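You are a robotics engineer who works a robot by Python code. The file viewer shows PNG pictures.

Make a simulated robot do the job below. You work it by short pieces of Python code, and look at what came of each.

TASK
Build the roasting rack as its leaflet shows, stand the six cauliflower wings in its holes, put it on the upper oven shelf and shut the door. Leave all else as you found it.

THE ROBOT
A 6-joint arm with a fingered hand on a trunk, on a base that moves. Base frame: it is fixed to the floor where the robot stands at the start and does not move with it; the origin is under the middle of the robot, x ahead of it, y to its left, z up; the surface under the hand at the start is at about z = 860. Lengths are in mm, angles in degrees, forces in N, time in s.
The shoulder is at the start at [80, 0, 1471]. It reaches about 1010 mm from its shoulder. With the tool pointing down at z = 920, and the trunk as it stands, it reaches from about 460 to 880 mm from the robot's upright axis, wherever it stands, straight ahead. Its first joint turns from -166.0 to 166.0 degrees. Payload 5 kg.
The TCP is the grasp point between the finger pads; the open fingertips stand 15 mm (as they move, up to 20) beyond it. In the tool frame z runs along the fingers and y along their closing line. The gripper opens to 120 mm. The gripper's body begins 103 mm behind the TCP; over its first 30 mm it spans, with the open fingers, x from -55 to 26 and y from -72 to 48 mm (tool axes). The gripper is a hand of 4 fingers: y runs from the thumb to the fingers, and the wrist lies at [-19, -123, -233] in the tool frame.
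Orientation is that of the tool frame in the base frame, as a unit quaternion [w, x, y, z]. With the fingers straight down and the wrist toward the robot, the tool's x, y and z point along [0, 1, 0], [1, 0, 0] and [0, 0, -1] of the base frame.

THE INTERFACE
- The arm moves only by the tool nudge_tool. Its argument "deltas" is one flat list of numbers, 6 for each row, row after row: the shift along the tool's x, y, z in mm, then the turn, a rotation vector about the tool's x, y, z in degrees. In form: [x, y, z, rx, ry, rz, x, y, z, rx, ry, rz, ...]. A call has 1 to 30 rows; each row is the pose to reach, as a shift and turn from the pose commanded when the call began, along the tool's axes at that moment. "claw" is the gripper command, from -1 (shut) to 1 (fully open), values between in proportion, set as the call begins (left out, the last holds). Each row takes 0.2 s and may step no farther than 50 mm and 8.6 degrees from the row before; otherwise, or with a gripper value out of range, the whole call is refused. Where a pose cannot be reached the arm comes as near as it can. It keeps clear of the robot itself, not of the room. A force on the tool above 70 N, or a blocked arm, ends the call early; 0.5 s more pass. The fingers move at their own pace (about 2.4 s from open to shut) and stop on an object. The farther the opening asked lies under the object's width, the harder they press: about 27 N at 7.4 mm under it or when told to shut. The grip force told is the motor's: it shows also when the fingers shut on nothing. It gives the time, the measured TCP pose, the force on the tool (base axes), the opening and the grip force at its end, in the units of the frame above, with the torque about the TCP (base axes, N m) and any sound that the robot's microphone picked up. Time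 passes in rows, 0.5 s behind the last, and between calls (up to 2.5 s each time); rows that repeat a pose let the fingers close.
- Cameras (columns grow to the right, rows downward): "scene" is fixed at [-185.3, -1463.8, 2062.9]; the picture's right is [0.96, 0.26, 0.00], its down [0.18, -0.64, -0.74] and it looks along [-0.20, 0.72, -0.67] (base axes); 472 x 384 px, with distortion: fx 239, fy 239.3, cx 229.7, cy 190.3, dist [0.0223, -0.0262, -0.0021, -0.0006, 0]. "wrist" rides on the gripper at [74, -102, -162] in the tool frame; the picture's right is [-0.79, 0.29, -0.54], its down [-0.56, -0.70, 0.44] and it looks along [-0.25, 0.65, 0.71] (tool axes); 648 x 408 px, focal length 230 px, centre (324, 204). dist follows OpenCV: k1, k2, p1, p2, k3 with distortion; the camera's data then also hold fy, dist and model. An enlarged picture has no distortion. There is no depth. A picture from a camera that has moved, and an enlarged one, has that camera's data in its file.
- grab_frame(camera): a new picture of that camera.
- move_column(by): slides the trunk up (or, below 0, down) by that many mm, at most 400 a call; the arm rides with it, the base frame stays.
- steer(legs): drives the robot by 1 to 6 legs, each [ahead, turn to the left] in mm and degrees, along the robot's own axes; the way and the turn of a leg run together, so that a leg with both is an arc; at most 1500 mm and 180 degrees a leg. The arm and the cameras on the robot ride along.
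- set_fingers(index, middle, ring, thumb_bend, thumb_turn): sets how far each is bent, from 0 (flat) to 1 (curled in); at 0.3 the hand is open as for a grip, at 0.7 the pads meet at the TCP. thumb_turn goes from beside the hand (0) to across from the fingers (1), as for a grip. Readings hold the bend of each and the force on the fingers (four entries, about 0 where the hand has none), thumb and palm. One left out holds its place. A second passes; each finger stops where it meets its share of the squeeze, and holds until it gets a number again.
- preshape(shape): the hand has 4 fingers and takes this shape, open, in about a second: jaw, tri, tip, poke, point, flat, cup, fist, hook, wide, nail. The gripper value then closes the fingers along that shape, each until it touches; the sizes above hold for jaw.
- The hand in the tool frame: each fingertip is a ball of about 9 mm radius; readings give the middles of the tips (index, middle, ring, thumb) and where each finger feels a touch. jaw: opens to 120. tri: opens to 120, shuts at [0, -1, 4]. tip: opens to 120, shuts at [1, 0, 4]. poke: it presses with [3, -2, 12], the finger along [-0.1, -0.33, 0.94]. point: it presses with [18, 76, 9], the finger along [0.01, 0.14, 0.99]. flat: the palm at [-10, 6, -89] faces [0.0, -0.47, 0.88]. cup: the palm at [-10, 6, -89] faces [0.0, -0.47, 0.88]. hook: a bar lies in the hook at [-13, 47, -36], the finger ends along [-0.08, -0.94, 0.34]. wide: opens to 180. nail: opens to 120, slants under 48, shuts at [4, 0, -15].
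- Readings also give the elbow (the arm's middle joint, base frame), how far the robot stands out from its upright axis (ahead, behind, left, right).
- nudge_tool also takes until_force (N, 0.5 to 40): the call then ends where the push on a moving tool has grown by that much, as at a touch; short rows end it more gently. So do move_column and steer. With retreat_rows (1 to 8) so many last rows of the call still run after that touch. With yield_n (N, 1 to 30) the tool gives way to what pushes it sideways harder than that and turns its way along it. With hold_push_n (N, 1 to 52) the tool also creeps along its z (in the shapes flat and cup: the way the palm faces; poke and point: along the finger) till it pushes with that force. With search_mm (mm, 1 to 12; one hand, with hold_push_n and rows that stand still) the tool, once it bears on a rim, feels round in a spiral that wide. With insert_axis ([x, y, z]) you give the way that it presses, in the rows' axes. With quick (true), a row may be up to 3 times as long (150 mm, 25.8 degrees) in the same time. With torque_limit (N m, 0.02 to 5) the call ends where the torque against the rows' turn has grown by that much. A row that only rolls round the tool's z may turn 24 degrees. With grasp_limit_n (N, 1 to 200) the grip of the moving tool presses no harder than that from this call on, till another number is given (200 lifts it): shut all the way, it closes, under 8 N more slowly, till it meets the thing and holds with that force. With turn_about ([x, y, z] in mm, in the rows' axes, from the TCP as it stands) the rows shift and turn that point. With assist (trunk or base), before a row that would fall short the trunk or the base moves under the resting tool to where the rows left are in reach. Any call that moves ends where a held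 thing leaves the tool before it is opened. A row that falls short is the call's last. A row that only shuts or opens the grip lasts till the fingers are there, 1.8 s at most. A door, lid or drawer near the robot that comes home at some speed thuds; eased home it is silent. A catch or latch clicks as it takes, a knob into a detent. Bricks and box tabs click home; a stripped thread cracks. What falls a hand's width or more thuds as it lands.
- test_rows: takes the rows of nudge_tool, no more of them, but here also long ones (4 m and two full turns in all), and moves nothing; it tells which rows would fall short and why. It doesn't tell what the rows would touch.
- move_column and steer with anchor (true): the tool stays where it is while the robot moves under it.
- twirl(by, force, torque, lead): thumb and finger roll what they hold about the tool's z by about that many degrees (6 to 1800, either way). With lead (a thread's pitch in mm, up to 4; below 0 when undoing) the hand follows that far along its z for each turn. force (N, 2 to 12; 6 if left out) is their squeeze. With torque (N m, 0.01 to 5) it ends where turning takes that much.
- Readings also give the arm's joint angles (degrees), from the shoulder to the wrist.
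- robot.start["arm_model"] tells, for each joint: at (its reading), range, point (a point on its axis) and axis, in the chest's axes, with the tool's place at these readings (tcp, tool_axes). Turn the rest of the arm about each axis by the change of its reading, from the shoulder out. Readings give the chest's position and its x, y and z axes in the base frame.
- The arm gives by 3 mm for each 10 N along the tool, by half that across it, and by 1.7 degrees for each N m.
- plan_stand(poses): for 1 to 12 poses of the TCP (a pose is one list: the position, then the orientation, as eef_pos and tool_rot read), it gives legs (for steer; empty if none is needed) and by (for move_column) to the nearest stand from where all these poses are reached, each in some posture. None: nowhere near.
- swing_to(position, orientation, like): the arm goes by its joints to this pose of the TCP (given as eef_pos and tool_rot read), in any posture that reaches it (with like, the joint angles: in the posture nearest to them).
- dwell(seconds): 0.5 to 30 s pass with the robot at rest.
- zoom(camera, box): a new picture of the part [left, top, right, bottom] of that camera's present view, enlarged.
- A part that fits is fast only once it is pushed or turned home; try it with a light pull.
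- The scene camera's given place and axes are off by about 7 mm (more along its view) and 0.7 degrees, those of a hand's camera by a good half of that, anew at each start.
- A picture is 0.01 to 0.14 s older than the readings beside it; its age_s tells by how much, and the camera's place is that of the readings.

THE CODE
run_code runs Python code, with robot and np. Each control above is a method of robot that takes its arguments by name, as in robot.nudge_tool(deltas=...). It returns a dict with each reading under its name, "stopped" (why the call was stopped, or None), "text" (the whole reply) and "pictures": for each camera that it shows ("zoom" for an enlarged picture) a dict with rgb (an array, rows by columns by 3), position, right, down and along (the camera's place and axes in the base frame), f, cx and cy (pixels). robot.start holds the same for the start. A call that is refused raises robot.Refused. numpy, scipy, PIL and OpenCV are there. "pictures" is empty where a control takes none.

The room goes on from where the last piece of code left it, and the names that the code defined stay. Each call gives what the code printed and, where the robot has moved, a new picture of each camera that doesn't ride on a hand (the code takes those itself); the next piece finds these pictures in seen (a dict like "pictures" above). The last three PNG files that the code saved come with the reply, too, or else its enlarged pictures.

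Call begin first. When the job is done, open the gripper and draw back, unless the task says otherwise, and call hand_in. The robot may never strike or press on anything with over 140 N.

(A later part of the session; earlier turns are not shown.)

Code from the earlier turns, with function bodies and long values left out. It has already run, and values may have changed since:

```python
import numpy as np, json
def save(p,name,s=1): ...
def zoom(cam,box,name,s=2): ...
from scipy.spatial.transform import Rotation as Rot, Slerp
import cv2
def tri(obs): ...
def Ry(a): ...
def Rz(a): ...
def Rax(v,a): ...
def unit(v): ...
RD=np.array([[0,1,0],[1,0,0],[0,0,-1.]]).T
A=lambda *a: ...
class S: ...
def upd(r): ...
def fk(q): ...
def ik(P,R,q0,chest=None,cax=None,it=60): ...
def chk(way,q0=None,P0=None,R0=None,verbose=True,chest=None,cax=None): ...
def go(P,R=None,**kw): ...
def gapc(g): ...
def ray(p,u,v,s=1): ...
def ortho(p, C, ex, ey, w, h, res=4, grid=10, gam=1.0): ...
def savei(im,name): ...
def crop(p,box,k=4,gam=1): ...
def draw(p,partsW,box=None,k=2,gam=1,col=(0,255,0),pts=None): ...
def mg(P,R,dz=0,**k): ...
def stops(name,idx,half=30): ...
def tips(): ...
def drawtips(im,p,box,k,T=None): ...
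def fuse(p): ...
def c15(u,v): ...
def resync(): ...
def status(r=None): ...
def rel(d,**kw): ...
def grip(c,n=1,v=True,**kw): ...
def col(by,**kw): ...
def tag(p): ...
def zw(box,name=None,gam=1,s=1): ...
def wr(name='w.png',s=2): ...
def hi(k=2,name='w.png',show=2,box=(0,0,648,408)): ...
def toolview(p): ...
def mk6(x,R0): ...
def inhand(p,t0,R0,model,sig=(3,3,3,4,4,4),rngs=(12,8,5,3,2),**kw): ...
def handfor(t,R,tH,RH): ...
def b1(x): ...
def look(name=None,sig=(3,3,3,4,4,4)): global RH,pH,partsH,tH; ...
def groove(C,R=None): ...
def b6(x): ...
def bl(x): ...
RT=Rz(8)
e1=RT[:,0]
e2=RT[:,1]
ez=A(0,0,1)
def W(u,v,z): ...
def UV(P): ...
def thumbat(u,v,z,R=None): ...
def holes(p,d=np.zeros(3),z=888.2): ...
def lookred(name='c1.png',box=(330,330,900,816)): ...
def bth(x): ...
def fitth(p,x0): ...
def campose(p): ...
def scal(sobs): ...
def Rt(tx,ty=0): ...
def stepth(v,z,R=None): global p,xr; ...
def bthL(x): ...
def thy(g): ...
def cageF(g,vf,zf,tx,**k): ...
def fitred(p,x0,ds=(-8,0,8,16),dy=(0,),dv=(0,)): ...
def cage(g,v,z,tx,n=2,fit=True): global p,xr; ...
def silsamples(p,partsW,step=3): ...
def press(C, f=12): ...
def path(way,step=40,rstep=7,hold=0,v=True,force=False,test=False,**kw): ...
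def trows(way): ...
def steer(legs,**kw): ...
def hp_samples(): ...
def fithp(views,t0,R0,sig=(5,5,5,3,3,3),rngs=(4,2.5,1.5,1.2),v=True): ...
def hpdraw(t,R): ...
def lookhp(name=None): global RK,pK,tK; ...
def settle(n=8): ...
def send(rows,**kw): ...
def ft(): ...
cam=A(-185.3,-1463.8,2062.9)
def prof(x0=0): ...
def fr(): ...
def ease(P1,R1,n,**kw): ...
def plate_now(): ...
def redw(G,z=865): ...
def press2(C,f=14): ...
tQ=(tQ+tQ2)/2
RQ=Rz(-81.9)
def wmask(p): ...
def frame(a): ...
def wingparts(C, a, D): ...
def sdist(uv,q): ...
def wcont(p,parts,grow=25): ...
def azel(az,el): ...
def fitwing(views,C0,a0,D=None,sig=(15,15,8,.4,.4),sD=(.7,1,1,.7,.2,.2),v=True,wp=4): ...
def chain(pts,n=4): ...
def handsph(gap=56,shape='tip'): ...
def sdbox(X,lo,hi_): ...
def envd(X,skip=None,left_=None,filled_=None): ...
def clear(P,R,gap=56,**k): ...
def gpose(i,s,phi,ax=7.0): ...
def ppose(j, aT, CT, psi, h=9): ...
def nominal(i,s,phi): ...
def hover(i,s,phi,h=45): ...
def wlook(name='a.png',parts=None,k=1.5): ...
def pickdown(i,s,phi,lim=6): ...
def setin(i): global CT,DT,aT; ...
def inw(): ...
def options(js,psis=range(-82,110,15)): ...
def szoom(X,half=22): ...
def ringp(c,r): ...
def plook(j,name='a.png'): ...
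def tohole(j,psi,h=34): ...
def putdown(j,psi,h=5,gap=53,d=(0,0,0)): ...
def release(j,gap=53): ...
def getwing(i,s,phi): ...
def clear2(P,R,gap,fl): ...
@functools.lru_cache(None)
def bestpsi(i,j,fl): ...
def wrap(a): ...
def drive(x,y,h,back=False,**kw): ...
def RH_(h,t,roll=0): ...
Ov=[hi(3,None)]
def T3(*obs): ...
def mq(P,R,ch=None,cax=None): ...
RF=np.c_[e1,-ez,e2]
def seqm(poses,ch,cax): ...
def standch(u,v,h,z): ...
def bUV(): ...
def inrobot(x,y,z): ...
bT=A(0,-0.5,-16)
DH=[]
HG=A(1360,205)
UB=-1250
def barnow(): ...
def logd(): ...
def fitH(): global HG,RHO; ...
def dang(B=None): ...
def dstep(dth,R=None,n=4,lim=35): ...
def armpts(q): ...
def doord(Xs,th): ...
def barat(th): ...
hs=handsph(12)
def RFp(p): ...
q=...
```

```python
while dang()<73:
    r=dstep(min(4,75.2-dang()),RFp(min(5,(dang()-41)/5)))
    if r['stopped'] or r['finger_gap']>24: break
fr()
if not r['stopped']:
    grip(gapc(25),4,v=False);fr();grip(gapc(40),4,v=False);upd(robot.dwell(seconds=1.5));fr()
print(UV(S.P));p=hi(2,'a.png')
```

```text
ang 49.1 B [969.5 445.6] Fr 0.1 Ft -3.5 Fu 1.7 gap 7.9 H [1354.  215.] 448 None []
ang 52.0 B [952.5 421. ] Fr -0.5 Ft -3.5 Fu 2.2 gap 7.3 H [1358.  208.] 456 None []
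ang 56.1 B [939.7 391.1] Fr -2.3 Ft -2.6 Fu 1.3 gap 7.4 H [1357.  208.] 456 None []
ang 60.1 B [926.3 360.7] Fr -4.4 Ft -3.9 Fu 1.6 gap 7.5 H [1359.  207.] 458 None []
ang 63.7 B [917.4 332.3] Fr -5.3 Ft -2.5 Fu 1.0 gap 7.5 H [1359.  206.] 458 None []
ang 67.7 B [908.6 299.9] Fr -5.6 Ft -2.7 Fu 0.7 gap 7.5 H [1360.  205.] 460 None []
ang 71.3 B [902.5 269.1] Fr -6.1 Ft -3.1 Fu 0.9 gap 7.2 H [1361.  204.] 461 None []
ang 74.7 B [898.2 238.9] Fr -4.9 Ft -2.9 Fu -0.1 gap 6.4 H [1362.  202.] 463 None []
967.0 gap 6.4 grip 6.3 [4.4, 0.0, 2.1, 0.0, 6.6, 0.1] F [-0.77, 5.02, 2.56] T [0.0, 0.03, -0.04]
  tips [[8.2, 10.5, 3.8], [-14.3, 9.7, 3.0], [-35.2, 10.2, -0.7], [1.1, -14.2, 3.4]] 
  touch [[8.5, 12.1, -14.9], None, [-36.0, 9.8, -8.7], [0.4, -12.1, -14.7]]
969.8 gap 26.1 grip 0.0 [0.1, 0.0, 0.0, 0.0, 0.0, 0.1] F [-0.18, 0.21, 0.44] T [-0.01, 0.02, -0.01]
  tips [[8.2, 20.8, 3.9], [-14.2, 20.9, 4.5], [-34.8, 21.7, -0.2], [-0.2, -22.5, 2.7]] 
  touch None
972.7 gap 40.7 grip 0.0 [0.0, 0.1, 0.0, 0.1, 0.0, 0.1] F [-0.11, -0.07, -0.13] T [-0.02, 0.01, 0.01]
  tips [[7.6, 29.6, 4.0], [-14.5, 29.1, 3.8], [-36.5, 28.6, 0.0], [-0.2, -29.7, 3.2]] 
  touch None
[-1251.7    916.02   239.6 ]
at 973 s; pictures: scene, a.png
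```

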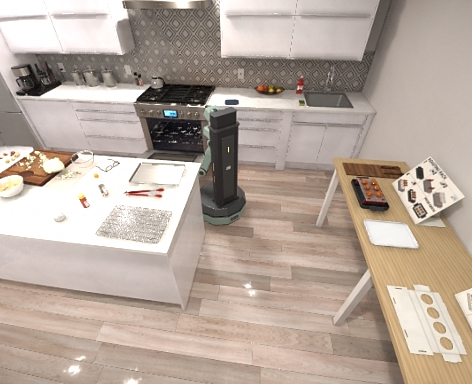

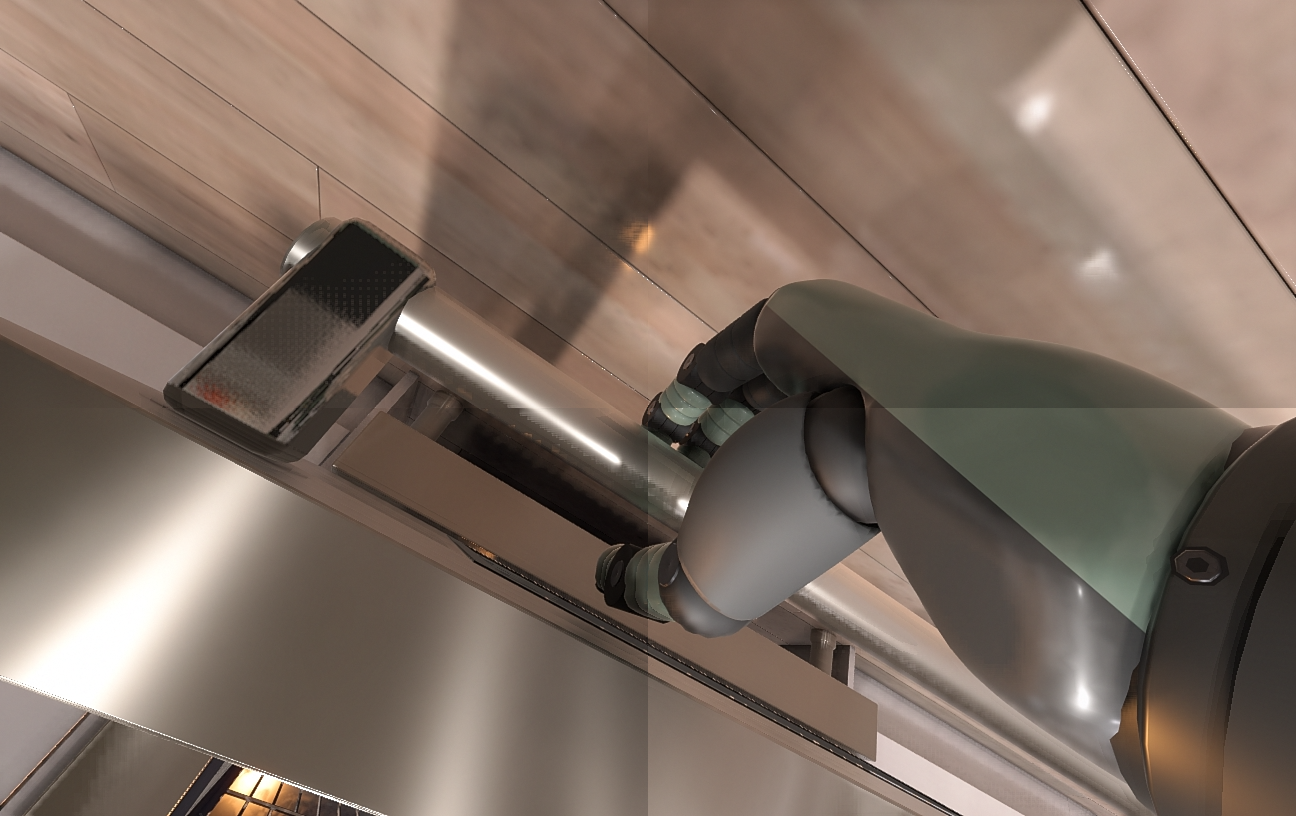

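```python
PD,RDoor=S.Pc.copy(),S.Rc.copy();BD=barnow();baseD=S.base.copy();chestD=S.chest.copy()
r=rel(-S.Rc[:,2]*100,step=6,until_force=4)
S.learn=True
Rl=Rz(0)@RFp(12)
way=[(W(-1280,810,480),RFp(5)),(W(-1330,950,560),RFp(20))];print(chk(way));path(way,test=True)
Iv=[hi(3,None)];savei(cv2.rotate(crop(Iv[-1],(0,0,1944,1224),0.65),cv2.ROTATE_180),'a.png')
way=[(W(-1300,1200,600),Rz(20)@RFp(15))];print(chk(way));path(way,test=True)
Iv.append(hi(3,None));savei(cv2.rotate(crop(Iv[-1],(0,0,1944,1224),0.65),cv2.ROTATE_180),'b.png')
```

```text
t 977.2 P [-1352.6   630.5   229.9] err [-1.02 -4.85 -1.9 ] [-0.3   0.21 -0.28] F [-0.4  0.3  0.1] T [0.03, -0.01, 0.01] gap 40.8 grip 0.2 q [-53.  15.   0.  53. -58. -82. -69.] stop None {}
chk err 0.0 margin 10 jump 10 [ -39.11   22.95    0.     86.54  -70.83  -87.11 -111.39]
(0.043905117732959506, 10.450746716350807, np.float64(9.903649868702395), array([ -39.11,   22.95,    0.  ,   86.54,  -70.83,  -87.11, -111.39]))
t 980.1 P [-1449.8   756.2   560.6] err [-0.53  0.55  0.6 ] [0.16 0.16 0.01] F [ 0.2 -0.4  0.2] T [-0.02, 0.0, 0.01] gap 41.1 grip 0.1 q [ -39.   23.    0.   86.  -71.  -87. -111.] stop None {}
chk err 0.0 margin 22 jump 7 [  -7.5    26.29    0.     92.09  -32.11  -57.61 -149.71]
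(0.014978769381288226, 22.291255488293075, np.float64(7.233620680977211), array([  -7.5 ,   26.29,    0.  ,   92.09,  -32.11,  -57.61, -149.71]))
t 981.9 P [-1455.3  1006.1   599.3] err [-0.94 -1.3  -0.7 ] [-0.07  0.2  -0.16] F [0.1 0.4 0. ] T [0.0, -0.03, 0.02] gap 41.1 grip 0.1 q [  -8.   26.    0.   92.  -32.  -57. -149.] stop None {}
at 982 s; pictures: scene, a.png, b.png
```

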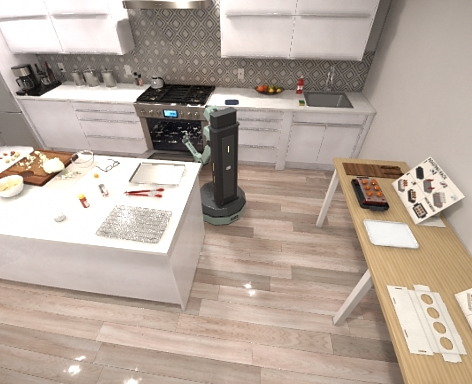

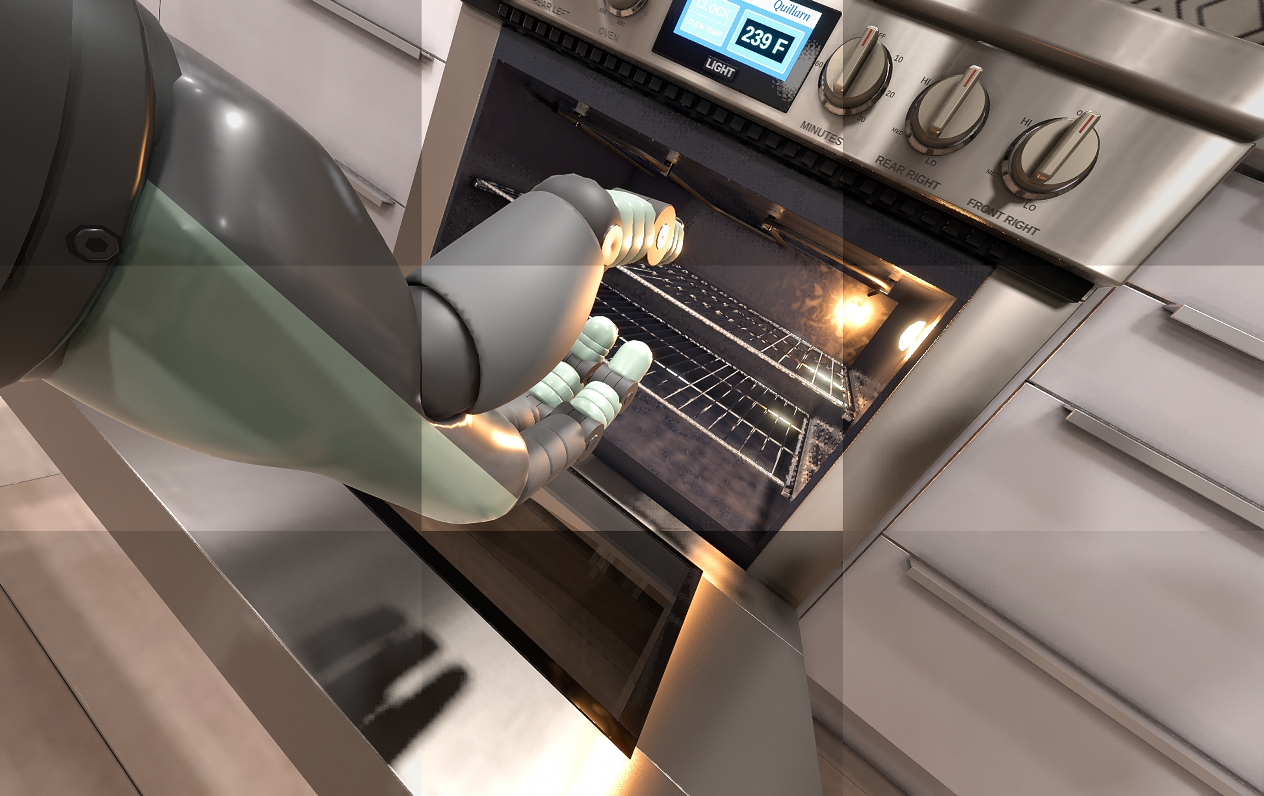

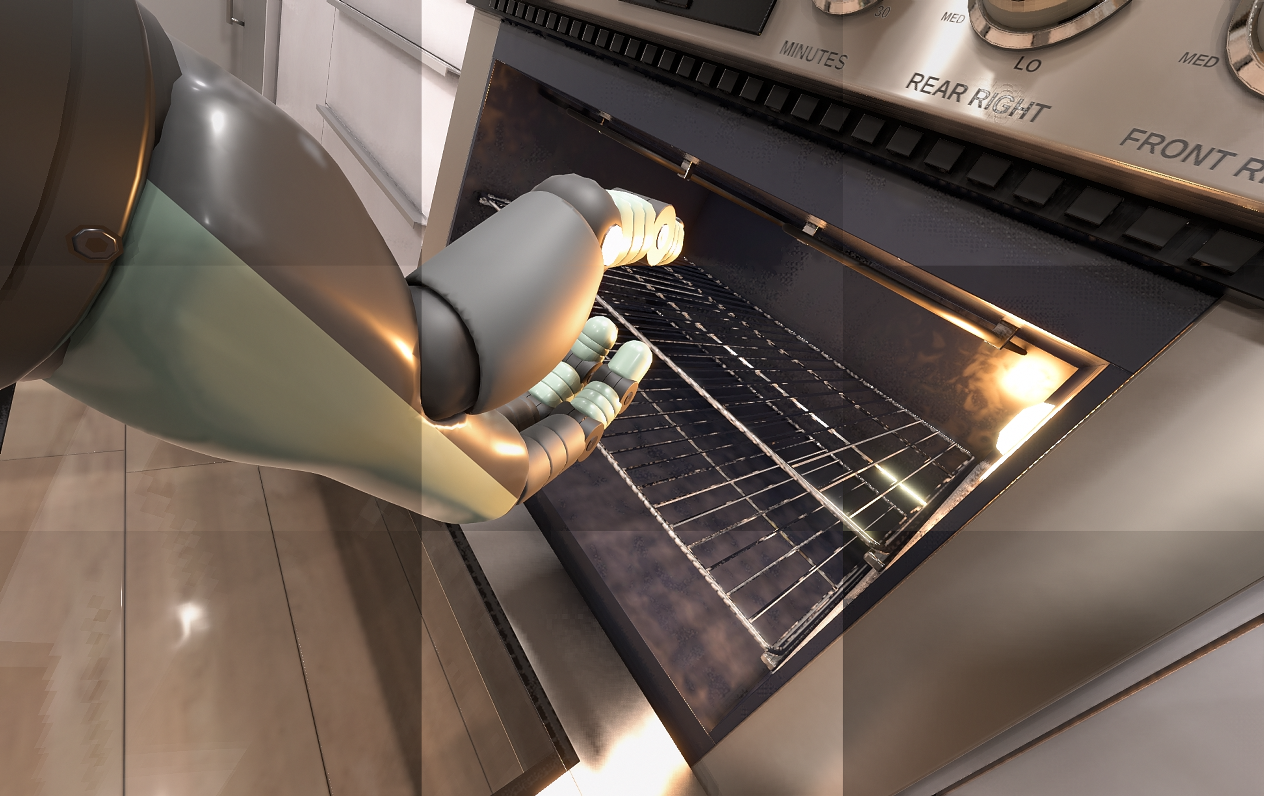

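```python
def TI(a,b):
    r=tri([(Iv[0],1263-a[0],795-a[1],0.65),(Iv[1],1263-b[0],795-b[1],0.65)]);return UV(r[0]).round(0),r[1]
for nm,(a,b) in dict(upFR=((848,410),(877,547)),upFL=((477,181),(482,201)),upBR=((847,369),(974,458)),loFR=((789,487),(772,651)),opTR=((956,297),(1112,362)),opTL=((497,59),(496,60)),opBR=((757,545),(710,735)),clip=((772,213),(812,222))).items(): print(nm,TI(a,b))
print([UV(campose(p)[0]).round(0) for p in Iv])
way=[(W(-1400,1230,500),Rz(15)@RFp(20))];print(chk(way),doord((way[0][0]+hs[:,:3]@way[0][1].T),75).min());path(way,test=True)
Iv.append(hi(3,None));savei(cv2.rotate(crop(Iv[-1],(0,0,1944,1224),0.65),cv2.ROTATE_180),'b.png')
```

```text
upFR (array([-1169.,  1407.,   497.]), [0.2, 0.2])
upFL (array([-1865.,  1409.,   489.]), [3.8, 3.8])
upBR (array([-1164.,  1862.,   502.]), [1.6, 1.6])
loFR (array([-1167.,  1401.,   363.]), [0.0, 0.0])
opTR (array([-1156.,  1390.,   671.]), [1.1, 1.1])
opTL (array([-1881.,  1384.,   668.]), [1.1, 1.1])
opBR (array([-1155.,  1371.,   274.]), [1.1, 1.1])
clip (array([-1420.,  1532.,   671.]), [2.1, 2.1])
[array([-1256.,   761.,   600.]), array([-1168.,  1051.,   656.])]
chk err 0.1 margin 31 jump 18 [ -13.19   42.97    0.     41.47  -70.19  -40.43 -101.69]
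(0.06314239692210889, 30.702653521689342, np.float64(18.034582367460573), array([ -13.19,   42.97,    0.  ,   41.47,  -70.19,  -40.43, -101.69])) 144.13956016888892
t 983.6 P [-1558.9  1023.    499.4] err [-1.34 -0.19 -0.6 ] [ 0.16 -0.18  0.24] F [0.7 0.  0.1] T [-0.02, 0.01, 0.0] gap 41.1 grip 0.1 q [ -13.   43.    0.   41.  -71.  -40. -101.] stop None {}
at 984 s; pictures: scene, b.png
```

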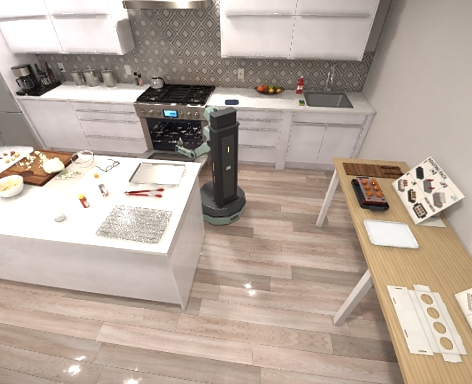

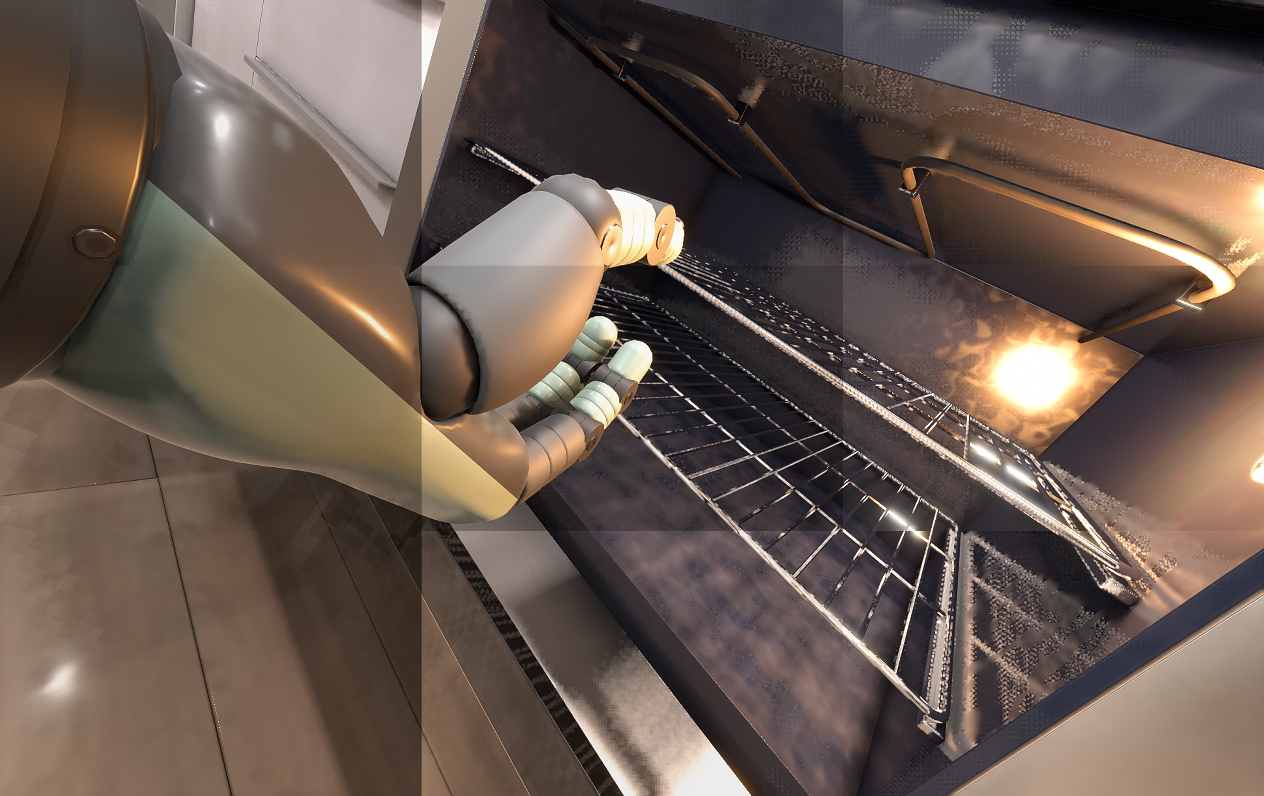

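```python
def vz(obs):
    Am=[];b=[]
    for k,x,y in obs:
        o,d=ray(Iv[k],1263-x,795-y,0.65);o=UV(o)[1:];d=unit((d@RT)[1:]);n=A(-d[1],d[0]);Am.append(n);b.append(n@o)
    s=np.linalg.lstsq(np.array(Am),np.array(b),rcond=None)[0];return s.round(1),(np.array(Am)@s-b).round(1)
savei(np.vstack([ortho(p,W(-1350,1405,497),e1,ez,420,60,res=3,grid=10) for p in Iv]+[ortho(Ov[1],W(-1350,1405,497),e1,ez,420,60,res=3,grid=10)]),'a.png')
print([UV(campose(p)[0]).round(0) for p in Iv+[Ov[1]]])
```

```text
[array([-1256.,   761.,   600.]), array([-1168.,  1051.,   656.]), array([-1281.,  1067.,   540.]), array([-1205.,   632.,  1156.])]
at 984 s; pictures: a.png
```

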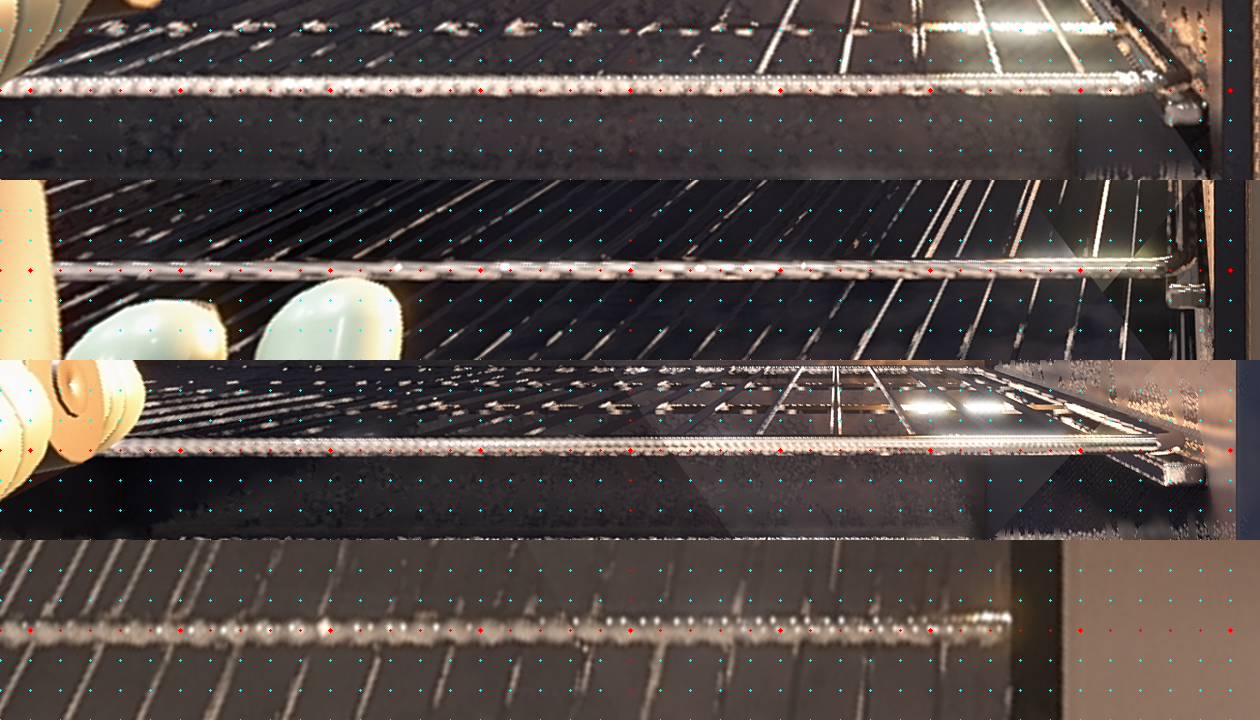

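```python
way=[(W(-1330,1100,560),Rz(25)@RFp(0)),(W(-1270,1040,600),Rz(40)@RFp(-25))];print(chk(way));path(way,test=True)
r=col(400)
RTb=np.c_[-e2,-ez,e1]
def RTp(p): return Rax(-e2,p)@RTb   # p>0: fingers point up
print(RTp(-60)[:,2]@RT)
def standch(u,v,h,z): return W(u,v,z),Rz(h+8)
pull=[(W(u,0,880),RTp(-62)) for u in (347,280,220)]+[(W(220,0,930),RTp(-62)),(W(180,-30,900),RTp(-30))]+[(W(u,-30,z),RTp(0)) for u,z in((170,875),(275,862),(275,960),(150,960))]
for (u,v,h) in ((-350,0,0),(-420,0,0),(-350,250,-25),(-400,300,-25),(-300,350,-35),(-480,330,-25)):
    print((u,v,h),[(z,seqm(pull,*standch(u,v,h,z))[0]) for z in (1250,1350,1450,1550)],seqm(pull,*standch(u,v,h,1450))[1:])
```

```text
chk err 24.2 margin 0 jump 20 [  -7.93   31.09    0.    114.9    -4.92 -115.   -172.  ]
(24.239243154718032, 0.0, np.float64(20.294002896415194), array([  -7.93,   31.09,    0.  ,  114.9 ,   -4.92, -115.  , -172.  ]))
Traceback (most recent call last):
  File "code176", line 1, in <module>
    way=[(W(-1330,1100,560),Rz(25)@RFp(0)),(W(-1270,1040,600),Rz(40)@RFp(-25))];print(chk(way));path(way,test=True)
                                                                                                ~~~~^^^^^^^^^^^^^^^
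  File "code84", line 4, in path
    if w[0]>8 and not force: raise Exception('unreachable %s'%(w,))
                             ^^^^^^^^^^^^^^^^^^^^^^^^^^^^^^^^^^^^^^
Exception: unreachable (24.239243154718032, 0.0, np.float64(20.294002896415194), array([  -7.93,   31.09,    0.  ,  114.9 ,   -4.92, -115.  , -172.  ]))
at 984 s; pictures: none, as the robot has not moved
```

```python
way=[(W(-1330,1100,560),Rz(10)@RFp(10)),(W(-1250,1030,600),Rz(5)@RFp(10))];print(chk(way));path(way,test=True)
r=col(400)
RTb=np.c_[-e2,-ez,e1]
def RTp(p): return Rax(-e2,p)@RTb   # p>0: fingers point up
def standch(u,v,h,z): return W(u,v,z),Rz(h+8)
pull=[(W(u,0,880),RTp(-62)) for u in (347,280,220)]
carry=[(W(u,-30,z),RTp(0)) for u,z in((170,875),(275,862),(275,960),(170,960))]
for (u,v,h) in ((-420,-300,30),(-300,-400,45),(-420,300,-30),(-300,400,-45),(-150,500,-60),(-480,350,-25)):
    print((u,v,h),[(z,seqm(pull,*standch(u,v,h,z))[0],seqm(carry,*standch(u,v,h,z))[0]) for z in (1150,1250,1350,1450,1550)],seqm(carry,*standch(u,v,h,1350))[1:])
```

```text
chk err 0.1 margin 28 jump 15 [ -25.74   17.87    0.    109.88  -52.11  -87.08 -135.55]
(0.05457005653331509, 27.91708858522449, np.float64(14.606722984295438), array([ -25.74,   17.87,    0.  ,  109.88,  -52.11,  -87.08, -135.55]))
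t 985.5 P [-1381.3   845.1   599. ] err [-0.12 -0.91 -1.  ] [-0.26 -0.13  0.29] F [ 1.1 -0.2  1.3] T [0.01, 0.01, -0.02] gap 41.1 grip 0.0 q [ -26.   18.    0.  110.  -52.  -87. -136.] stop None {}
t 990.9 P [-1381.8   846.    998.4] err [-0.12 -0.91 -1.  ] [-0.26 -0.13  0.29] F [ 0.3 -0.8 -0.4] T [-0.01, 0.0, -0.03] gap 41.1 grip 0.0 q [ -26.   18.    0.  110.  -52.  -87. -136.] stop None {}
(-420, -300, 30) [(1150, -1, 9), (1250, -1, 16), (1350, -1, 21), (1450, -1, 20), (1550, -1, 21)] (array([ -11.,    1.,    0.,  105.,  -35.,  -65., -136.]), array([ -11.,    4.,    0.,  116.,  -32.,  -77., -144.]))
(-300, -400, 45) [(1150, -1, 3), (1250, -1, 14), (1350, -1, 20), (1450, -1, 20), (1550, -1, 20)] (array([-17.,   0.,   0., 105., 134.,  78.,  60.]), array([-17.,   4.,   0., 116., 135.,  88.,  50.]))
(-420, 300, -30) [(1150, -1, 9), (1250, -1, 18), (1350, -1, 23), (1450, -1, 22), (1550, -1, 22)] (array([ 13.,   3.,   0., 103.,  37., -66., 134.]), array([ 13.,   6.,   0., 114.,  34., -78., 142.]))
(-300, 400, -45) [(1150, -1, 3), (1250, -1, 14), (1350, -1, 23), (1450, 5, 23), (1550, -1, 23)] (array([ 18.,   3.,   0., 102.,  46., -79., 119.]), array([ 18.,   6.,   0., 113.,  45., -89., 129.]))
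(-150, 500, -60) [(1150, -1, -1), (1250, -1, 4), (1350, -1, 13), (1450, 4, 23), (1550, 20, 27)] (array([  24.,    9.,    0.,   94., -127.,   93.,  -75.]), array([  24.,   12.,    0.,  105., -126.,  102.,  -64.]))
(-480, 350, -25) [(1150, -1, 15), (1250, -1, 22), (1350, -1, 29), (1450, -1, 32), (1550, -1, -1)] (array([ 18.,  14.,   0.,  88.,  38., -64., 132.]), array([ 18.,  16.,   0.,  99.,  35., -75., 140.]))
at 991 s; pictures: scene
```

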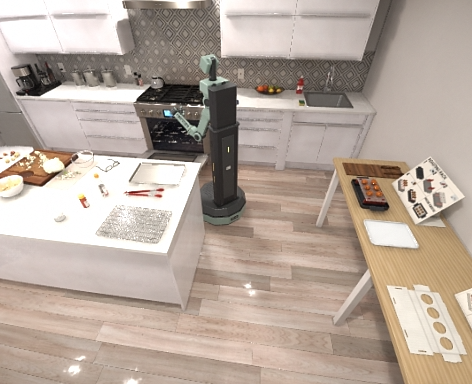

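```python
r=col(170)
way=[(inrobot(600,30,1130),Rz(S.base[2]-20)@Ry(-50)@RD@Rz(-70)),(inrobot(530,0,1060),Rz(S.base[2])@RD)]
print(chk(way));print(chk(way[1:]))
w=way[1:] if chk(way[1:],verbose=False)[0]<1 else way
path(w,test=True)
r=steer([(0,wrap(188-S.base[2])),(-480,0)]);print(bUV())
T_=W(-370,-370,0);r=drive(T_[0],T_[1],46);print(bUV())
```

```text
t 993.5 P [-1383.2   846.1  1168.7] err [-0.12 -0.91 -1.  ] [-0.26 -0.13  0.29] F [-0.6  0.1 -0.1] T [-0.02, -0.02, -0.01] gap 41.1 grip 0.0 q [ -26.   18.    0.  110.  -52.  -87. -136.] stop None {}
chk err 0.0 margin 8 jump 8 [   3.29    6.85    0.    135.68    2.14 -105.55   -2.16]
(0.00724150622776094, 7.668208892035352, np.float64(8.092692364663868), array([   3.29,    6.85,    0.  ,  135.68,    2.14, -105.55,   -2.16]))
chk err 0.0 margin 0 jump 6 [   3.29    6.85    0.    135.68    2.14 -105.55   -2.16]
(0.0027554204443224163, 0.24431191203207447, np.float64(6.2047315731924755), array([   3.29,    6.85,    0.  ,  135.68,    2.14, -105.55,   -2.16]))
t 999.1 P [-1244.4   772.2  1060.7] err [0.42 0.9  0.7 ] [-0.06 -0.15  0.09] F [-0.3 -0.8  0.1] T [0.0, 0.01, -0.01] gap 41.1 grip 0.1 q [   3.    7.    0.  135.    2. -106.   -2.] stop None {}
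t 1004.6 P [-887.4  424.7 1061.2] err [0. 0. 0.] [0. 0. 0.] F [ 0.  -0.3 -0.2] T [0.0, 0.05, 0.0] gap 41.1 grip 0.0 q [   3.    7.    0.  136.    2. -106.   -2.] stop None {}
base [-367.2  495.4 -172.1] chest [-364.   496.4 1447.5] [600.0, 296.0, 338.0, 338.0]
[-294.7  541.7  179.9]
[[  0.   85.4]
 [914.8   0. ]
 [  0.  132.7]]
t 1020.6 P [  51.4  -40.1 1060.6] err [0. 0. 0.] [0. 0. 0.] F [-0.3  0.   0.1] T [0.02, -0.01, -0.03] gap 41.1 grip 0.3 q [   3.    7.    0.  136.    2. -106.   -2.] stop None {}
base [-312.1 -424.2   46.4] chest [-313.5 -422.3 1447.5] [602.0, 296.0, 338.0, 338.0]
[-368.1 -376.6   38.4]
at 1021 s; pictures: scene
```

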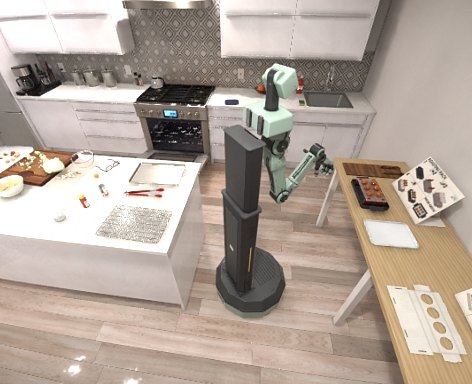

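```python
Pv=A(270,-130,1060);d=unit(Pv-cam);zt_=unit(A(0,0,-1)-d*(A(0,0,-1)@d));Rv_=np.c_[d,np.cross(zt_,d),zt_]
print(chk([(Pv,Rv_)]));go(Pv,Rv_,test=True)
def prof(x0=0,res=3.6):
    p=szoom(S.P-S.R[:,2]*50,32)
    im=ortho(p,S.P+S.R@A(x0,10,-50),S.R[:,1],-S.R[:,2],180,150,res=res,grid=10,gam=0.7)
    for t in S.r['fingertips']: cv2.circle(im,(int((t[1]-10+90)*res),int((t[2]+50+75)*res)),int(9*res),(255,255,0),1,cv2.LINE_AA)
    return im
ims=[]
for g in (36,18,3): grip(gapc(g),5,v=False,grasp_limit_n=200);fr();ims.append(prof())
upd(robot.preshape(shape='point'));settle();fr();ims.append(prof(18))
savei(np.vstack([np.hstack(ims[:2]),np.hstack(ims[2:])]),'a.png')
```

```text
chk err 0.0 margin 3 jump 9 [   5.63   36.43    0.     80.26  -54.42 -112.1    23.33]
(0.013962932331664832, 2.9047279180052072, np.float64(8.528631038457704), array([   5.63,   36.43,    0.  ,   80.26,  -54.42, -112.1 ,   23.33]))
t 1023.3 P [ 268.2 -130.6 1059.9] err [-1.8 -0.6 -0.1] [ 0.05  0.05 -0.22] F [ 0.2  0.8 -0.5] T [-0.01, 0.0, 0.0] gap 41.1 grip 0.0 q [   6.   36.    0.   81.  -55. -112.   23.] stop None {}
1024.8 gap 36.3 grip 0.1 [0.0, 0.0, 0.0, 0.0, 0.1, 0.1] F [-0.11, 0.15, 0.32] T [-0.01, 0.04, 0.01]
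  tips [[8.3, 27.0, 3.4], [-13.8, 26.8, 5.3], [-34.9, 27.7, 0.8], [0.2, -28.4, 4.7]] 
  touch None
1026.8 gap 18.5 grip 0.0 [0.1, 0.0, 0.1, 0.0, 0.0, 0.0] F [0.02, -0.2, 0.2] T [-0.02, -0.02, 0.0]
  tips [[8.3, 18.2, 4.2], [-13.7, 18.0, 4.6], [-35.3, 19.1, -0.2], [-0.1, -19.7, 2.8]] 
  touch None
1028.6 gap 4.3 grip 0.0 [0.1, 0.1, 0.0, 0.1, 0.0, 0.1] F [-0.02, 0.07, 0.08] T [0.02, 0.0, 0.01]
  tips [[8.2, 10.6, 4.8], [-14.3, 10.8, 4.2], [-35.4, 11.0, -0.5], [-0.8, -11.7, 3.1]] 
  touch None
1032.2 gap 0.0 grip 0.2 [0.0, 0.0, 0.0, 0.0, 0.0, 0.0] F [-0.22, 0.12, 0.15] T [0.02, 0.01, 0.01]
  tips [[17.1, 75.0, -0.6], [-12.4, -8.3, -68.2], [-32.8, -11.8, -74.6], [21.6, 36.1, -31.8]] 
  touch None
at 1032 s; pictures: scene, a.png
```

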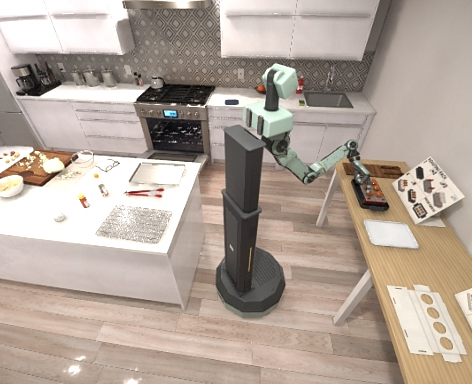

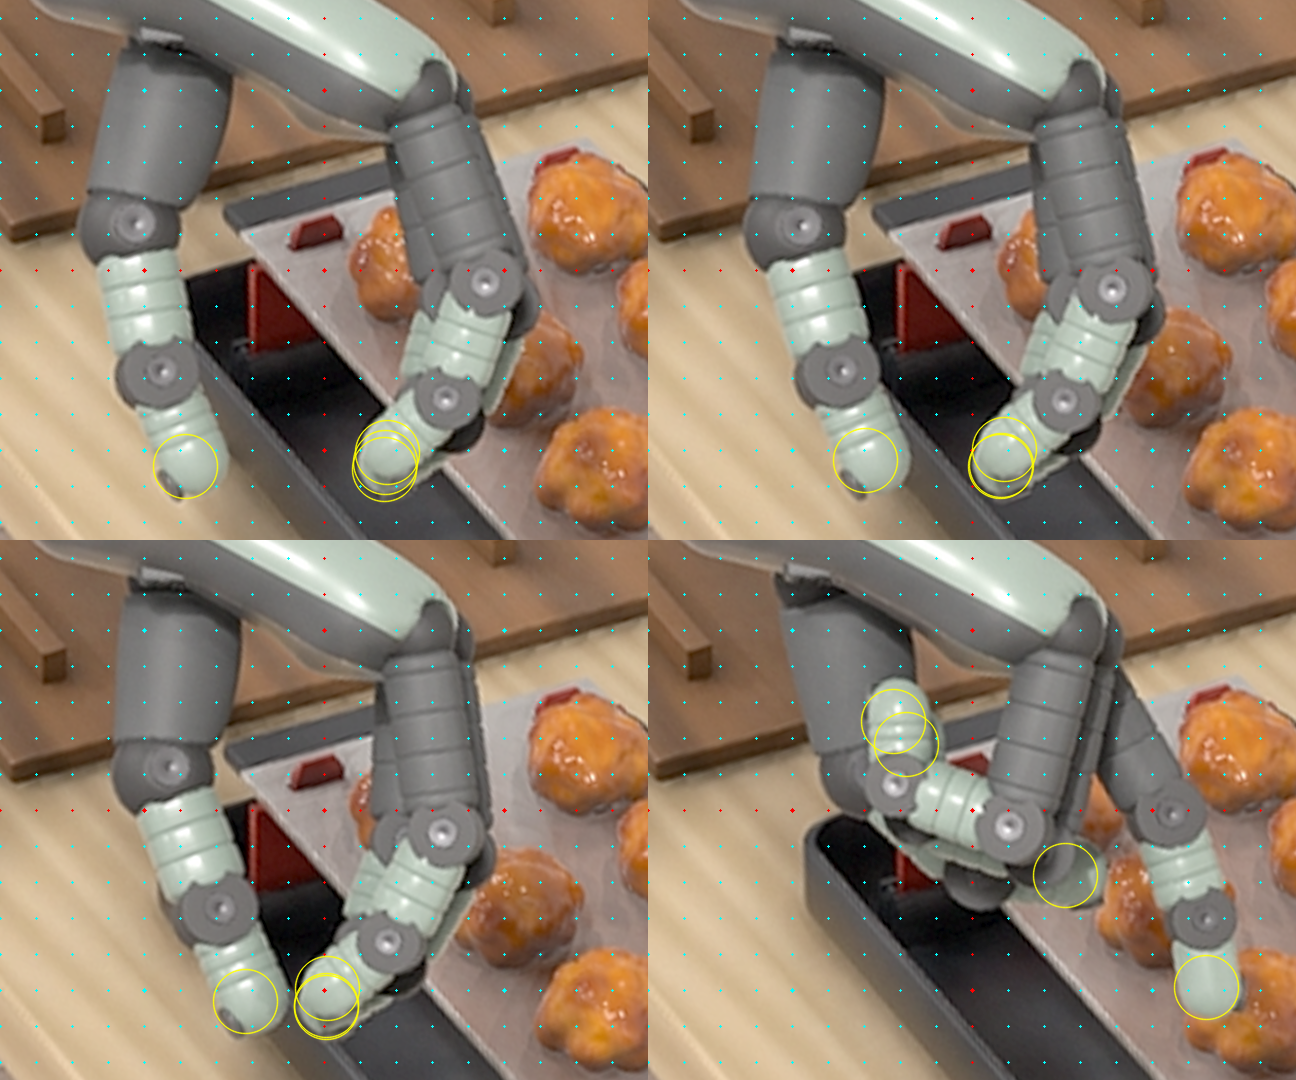

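```python
Rv=Rz(8.2)@RD;IT=A(17.1,75,-0.6)
def itp(u,v,z,R=None): R=Rv if R is None else R;return W(u,v,z)-R@IT
print([mq(itp(u,0,z),Rv)[0] for u,z in((358,970),(361,879),(235,879),(235,940))])
go(itp(352,0,975),Rv,test=True);go(itp(352,0,975),Rv,v=False)
p=hi(2,None)
def panlines(uc=441.7,vc=0.4,yaw=0.2):
    M=Rz(8+yaw);c=W(uc,vc,0)
    f=lambda L:[c+M@A(*x) for x in L]
    return [np.array(f([(a,b,z) for a in(-96.5,96.5) for b in(-147,147)])) for z in(888,860)]+[np.array(f([(a,b,920) for a in(-65.7,65.7) for b in(-124.8,124.8)]))]
tQ2,RQ2=fithp([p],tQ,RQ,sig=(3,3,3,2,2,2));print(UV(tQ2),np.degrees(Rot.from_matrix(RQ.T@RQ2).as_rotvec()))
savei(drawtips(draw(p,panlines()+[np.array([W(288,-200,860),W(288,300,860)])],(0,0,1296,816),1),p,(0,0),1),'a.png')
```

```text
[34, 47, 36, 29]
t 1034.2 P [275.5  19.7 975.8] err [-1.28 -1.67  1.4 ] [-0.16 -0.01 -0.01] F [ 1.2 -0.4 -0.7] T [0.02, 0.01, -0.01] gap 0.0 grip 0.0 q [  6.  27.   0.  88. -19. -83.  29.] stop None {}
n 53 med 0.23
[443.19   0.32 919.57] [ 0.47 -0.19 -0.27]
at 1035 s; pictures: scene, a.png
```

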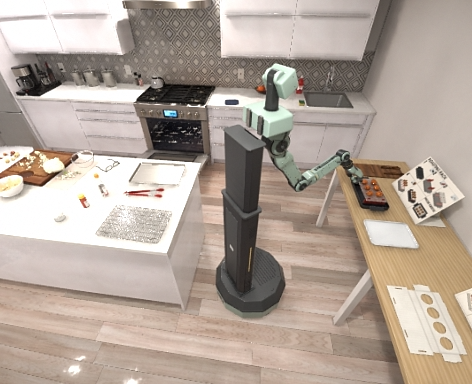

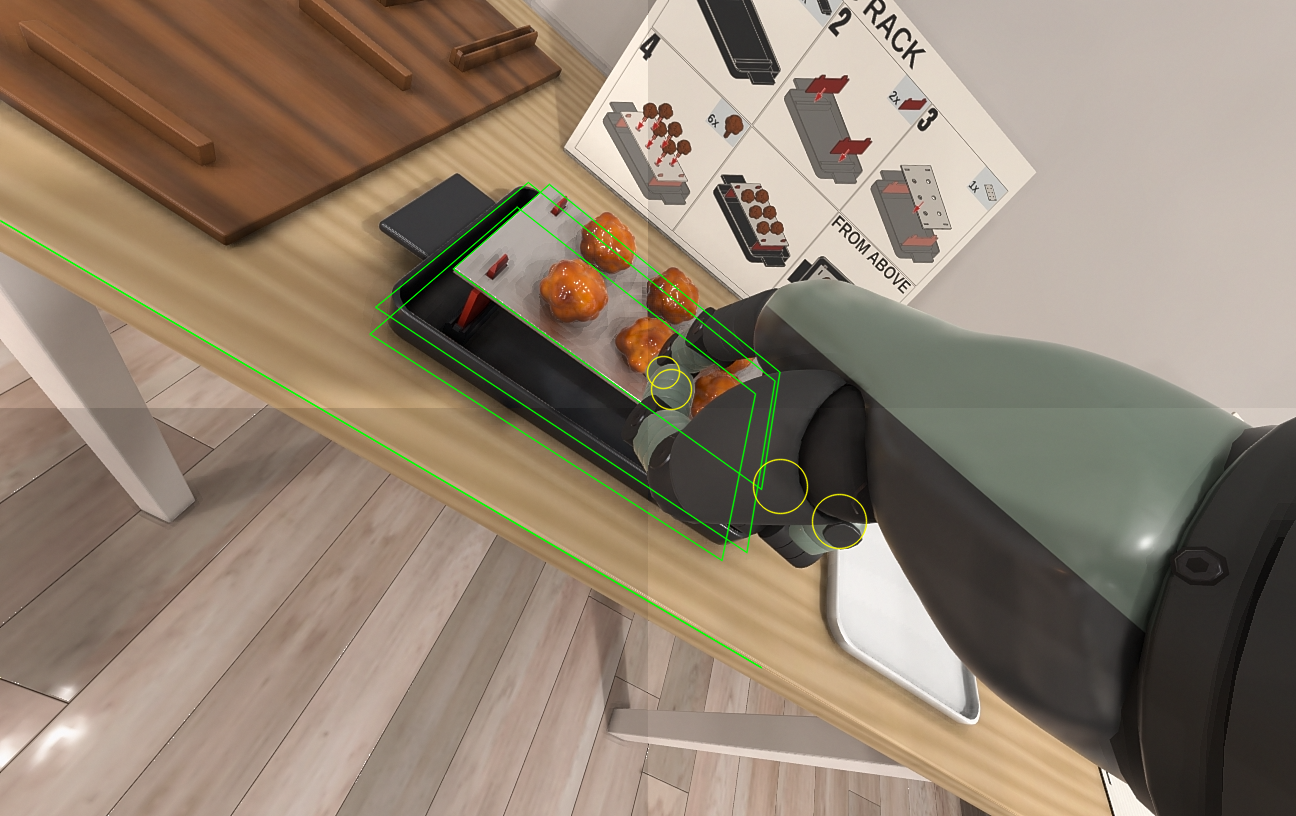

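```python
go(itp(357,0,935),Rv,step=15,v=False);S.learn=False
r=go(itp(358,0,903),Rv,step=5,until_force=2,v=False);print(r['stopped'])
if not r['stopped']:
    r=path([(itp(362,0,897),Rv),(itp(362,0,880),Rv)],step=3,until_force=2,v=False);print(r['stopped']);fr();print(UV(tips()[0]))
if not r['stopped']:
    for u in (350,335,320):
        r=go(itp(u,0,880),Rv,step=2.5,until_force=15,v=False);print(UV(tips()[0]).round(1),(S.F@RT).round(1),r['stopped'],r.get('touch'))
        if r['stopped']: break
z=szoom(W(400,0,890),34);save(z,'a.png',2)
```

```text
None
None
1039.8 gap 0.0 grip 0.1 [1.0, 0.0, 0.0, 0.1, 0.0, 0.0] F [1.0, -1.0, 0.1] T [-0.01, -0.01, -0.06]
  tips [[17.8, 75.7, 0.3], [-12.4, -8.3, -68.2], [-32.8, -11.8, -74.6], [21.6, 36.1, -31.8]] 
  touch [[18.0, 66.1, -9.9], None, None, None]
[364.38  -1.03 879.44]
[355.4  -0.4 880.7] [6.1 1.  0.9] None [[16.7, 69.2, -9.9], None, None, None]
[337.1  -2.2 879.7] [ 6.3 -0.1  0.8] None [[17.7, 66.5, -9.5], None, None, None]
[323.4  -1.9 881.3] [4.2 0.6 0.4] None [[16.8, 66.0, -9.2], None, None, None]
at 1045 s; pictures: scene, a.png
```

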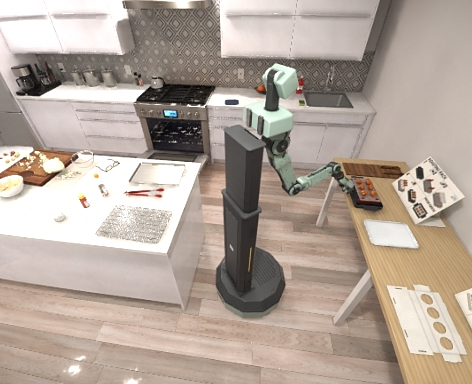

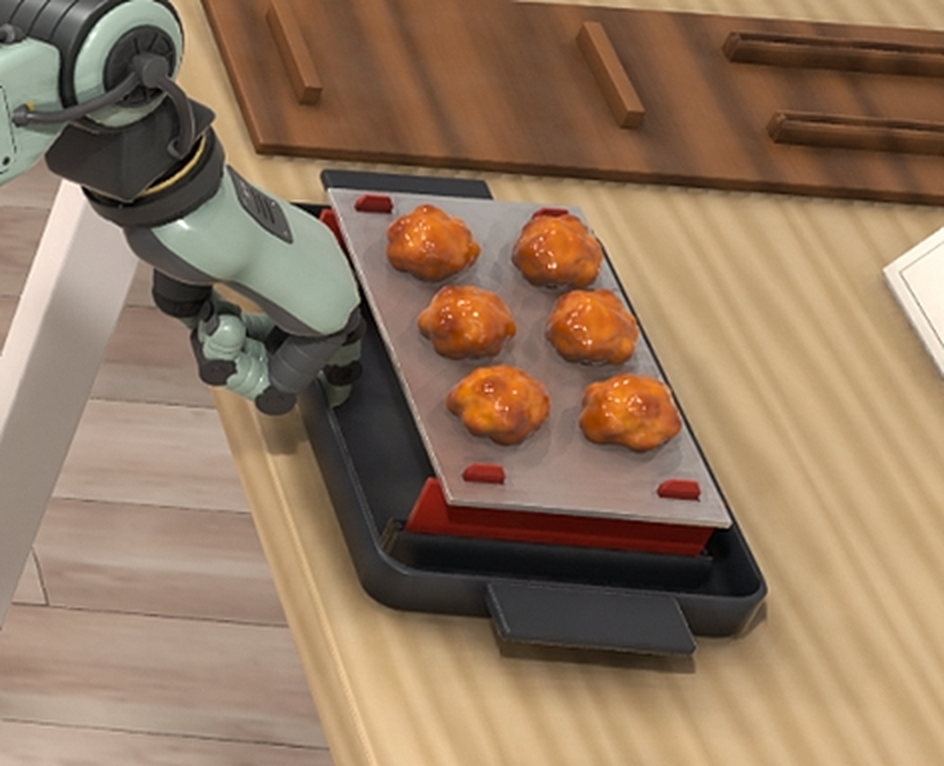

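```python
for u in (295,265):
    r=go(itp(u,0,880),Rv,step=3,until_force=15,v=False);print(UV(tips()[0]).round(1),(S.F@RT).round(1),r['stopped'])
go(itp(268,0,880),Rv,v=False)
p=hi(3,None)
tQ2,RQ2=fithp([p],tQ-e1*96,RQ,sig=(6,4,0.5,.3,.3,2),rngs=(8,4,2.5,1.5));print(UV(tQ2),np.degrees(Rot.from_matrix(RQ.T@RQ2).as_rotvec()),UV(campose(p)[0]))
uc,vc=UV(tQ2)[:2]
savei(draw(p,panlines(uc,vc,0.1+np.degrees(Rot.from_matrix(RQ.T@RQ2).as_rotvec())[2])+[np.array([W(288,-200,860),W(288,300,860)])],(200,200,1200,1000),1.25),'a.png')
z=szoom(W(340,-60,880),30)
savei(np.hstack([ortho(z,W(300,-230,860),e1,e2,100,160,res=4),ortho(p,W(300,230,860),e1,e2,100,160,res=4),ortho(p,W(280,130,888),e1,e2,100,160,res=4,gam=0.6)]),'b.png')
```

```text
[294.8  -2.2 878.7] [4.1 0.4 1.3] None
[266.8  -1.6 881.2] [5.5 0.7 0.7] None
n 53 med 0.3
[348.96   0.51 919.68] [ 0.01 -0.09 -0.01] [  90.39   55.48 1043.37]
at 1050 s; pictures: scene, a.png, b.png
```

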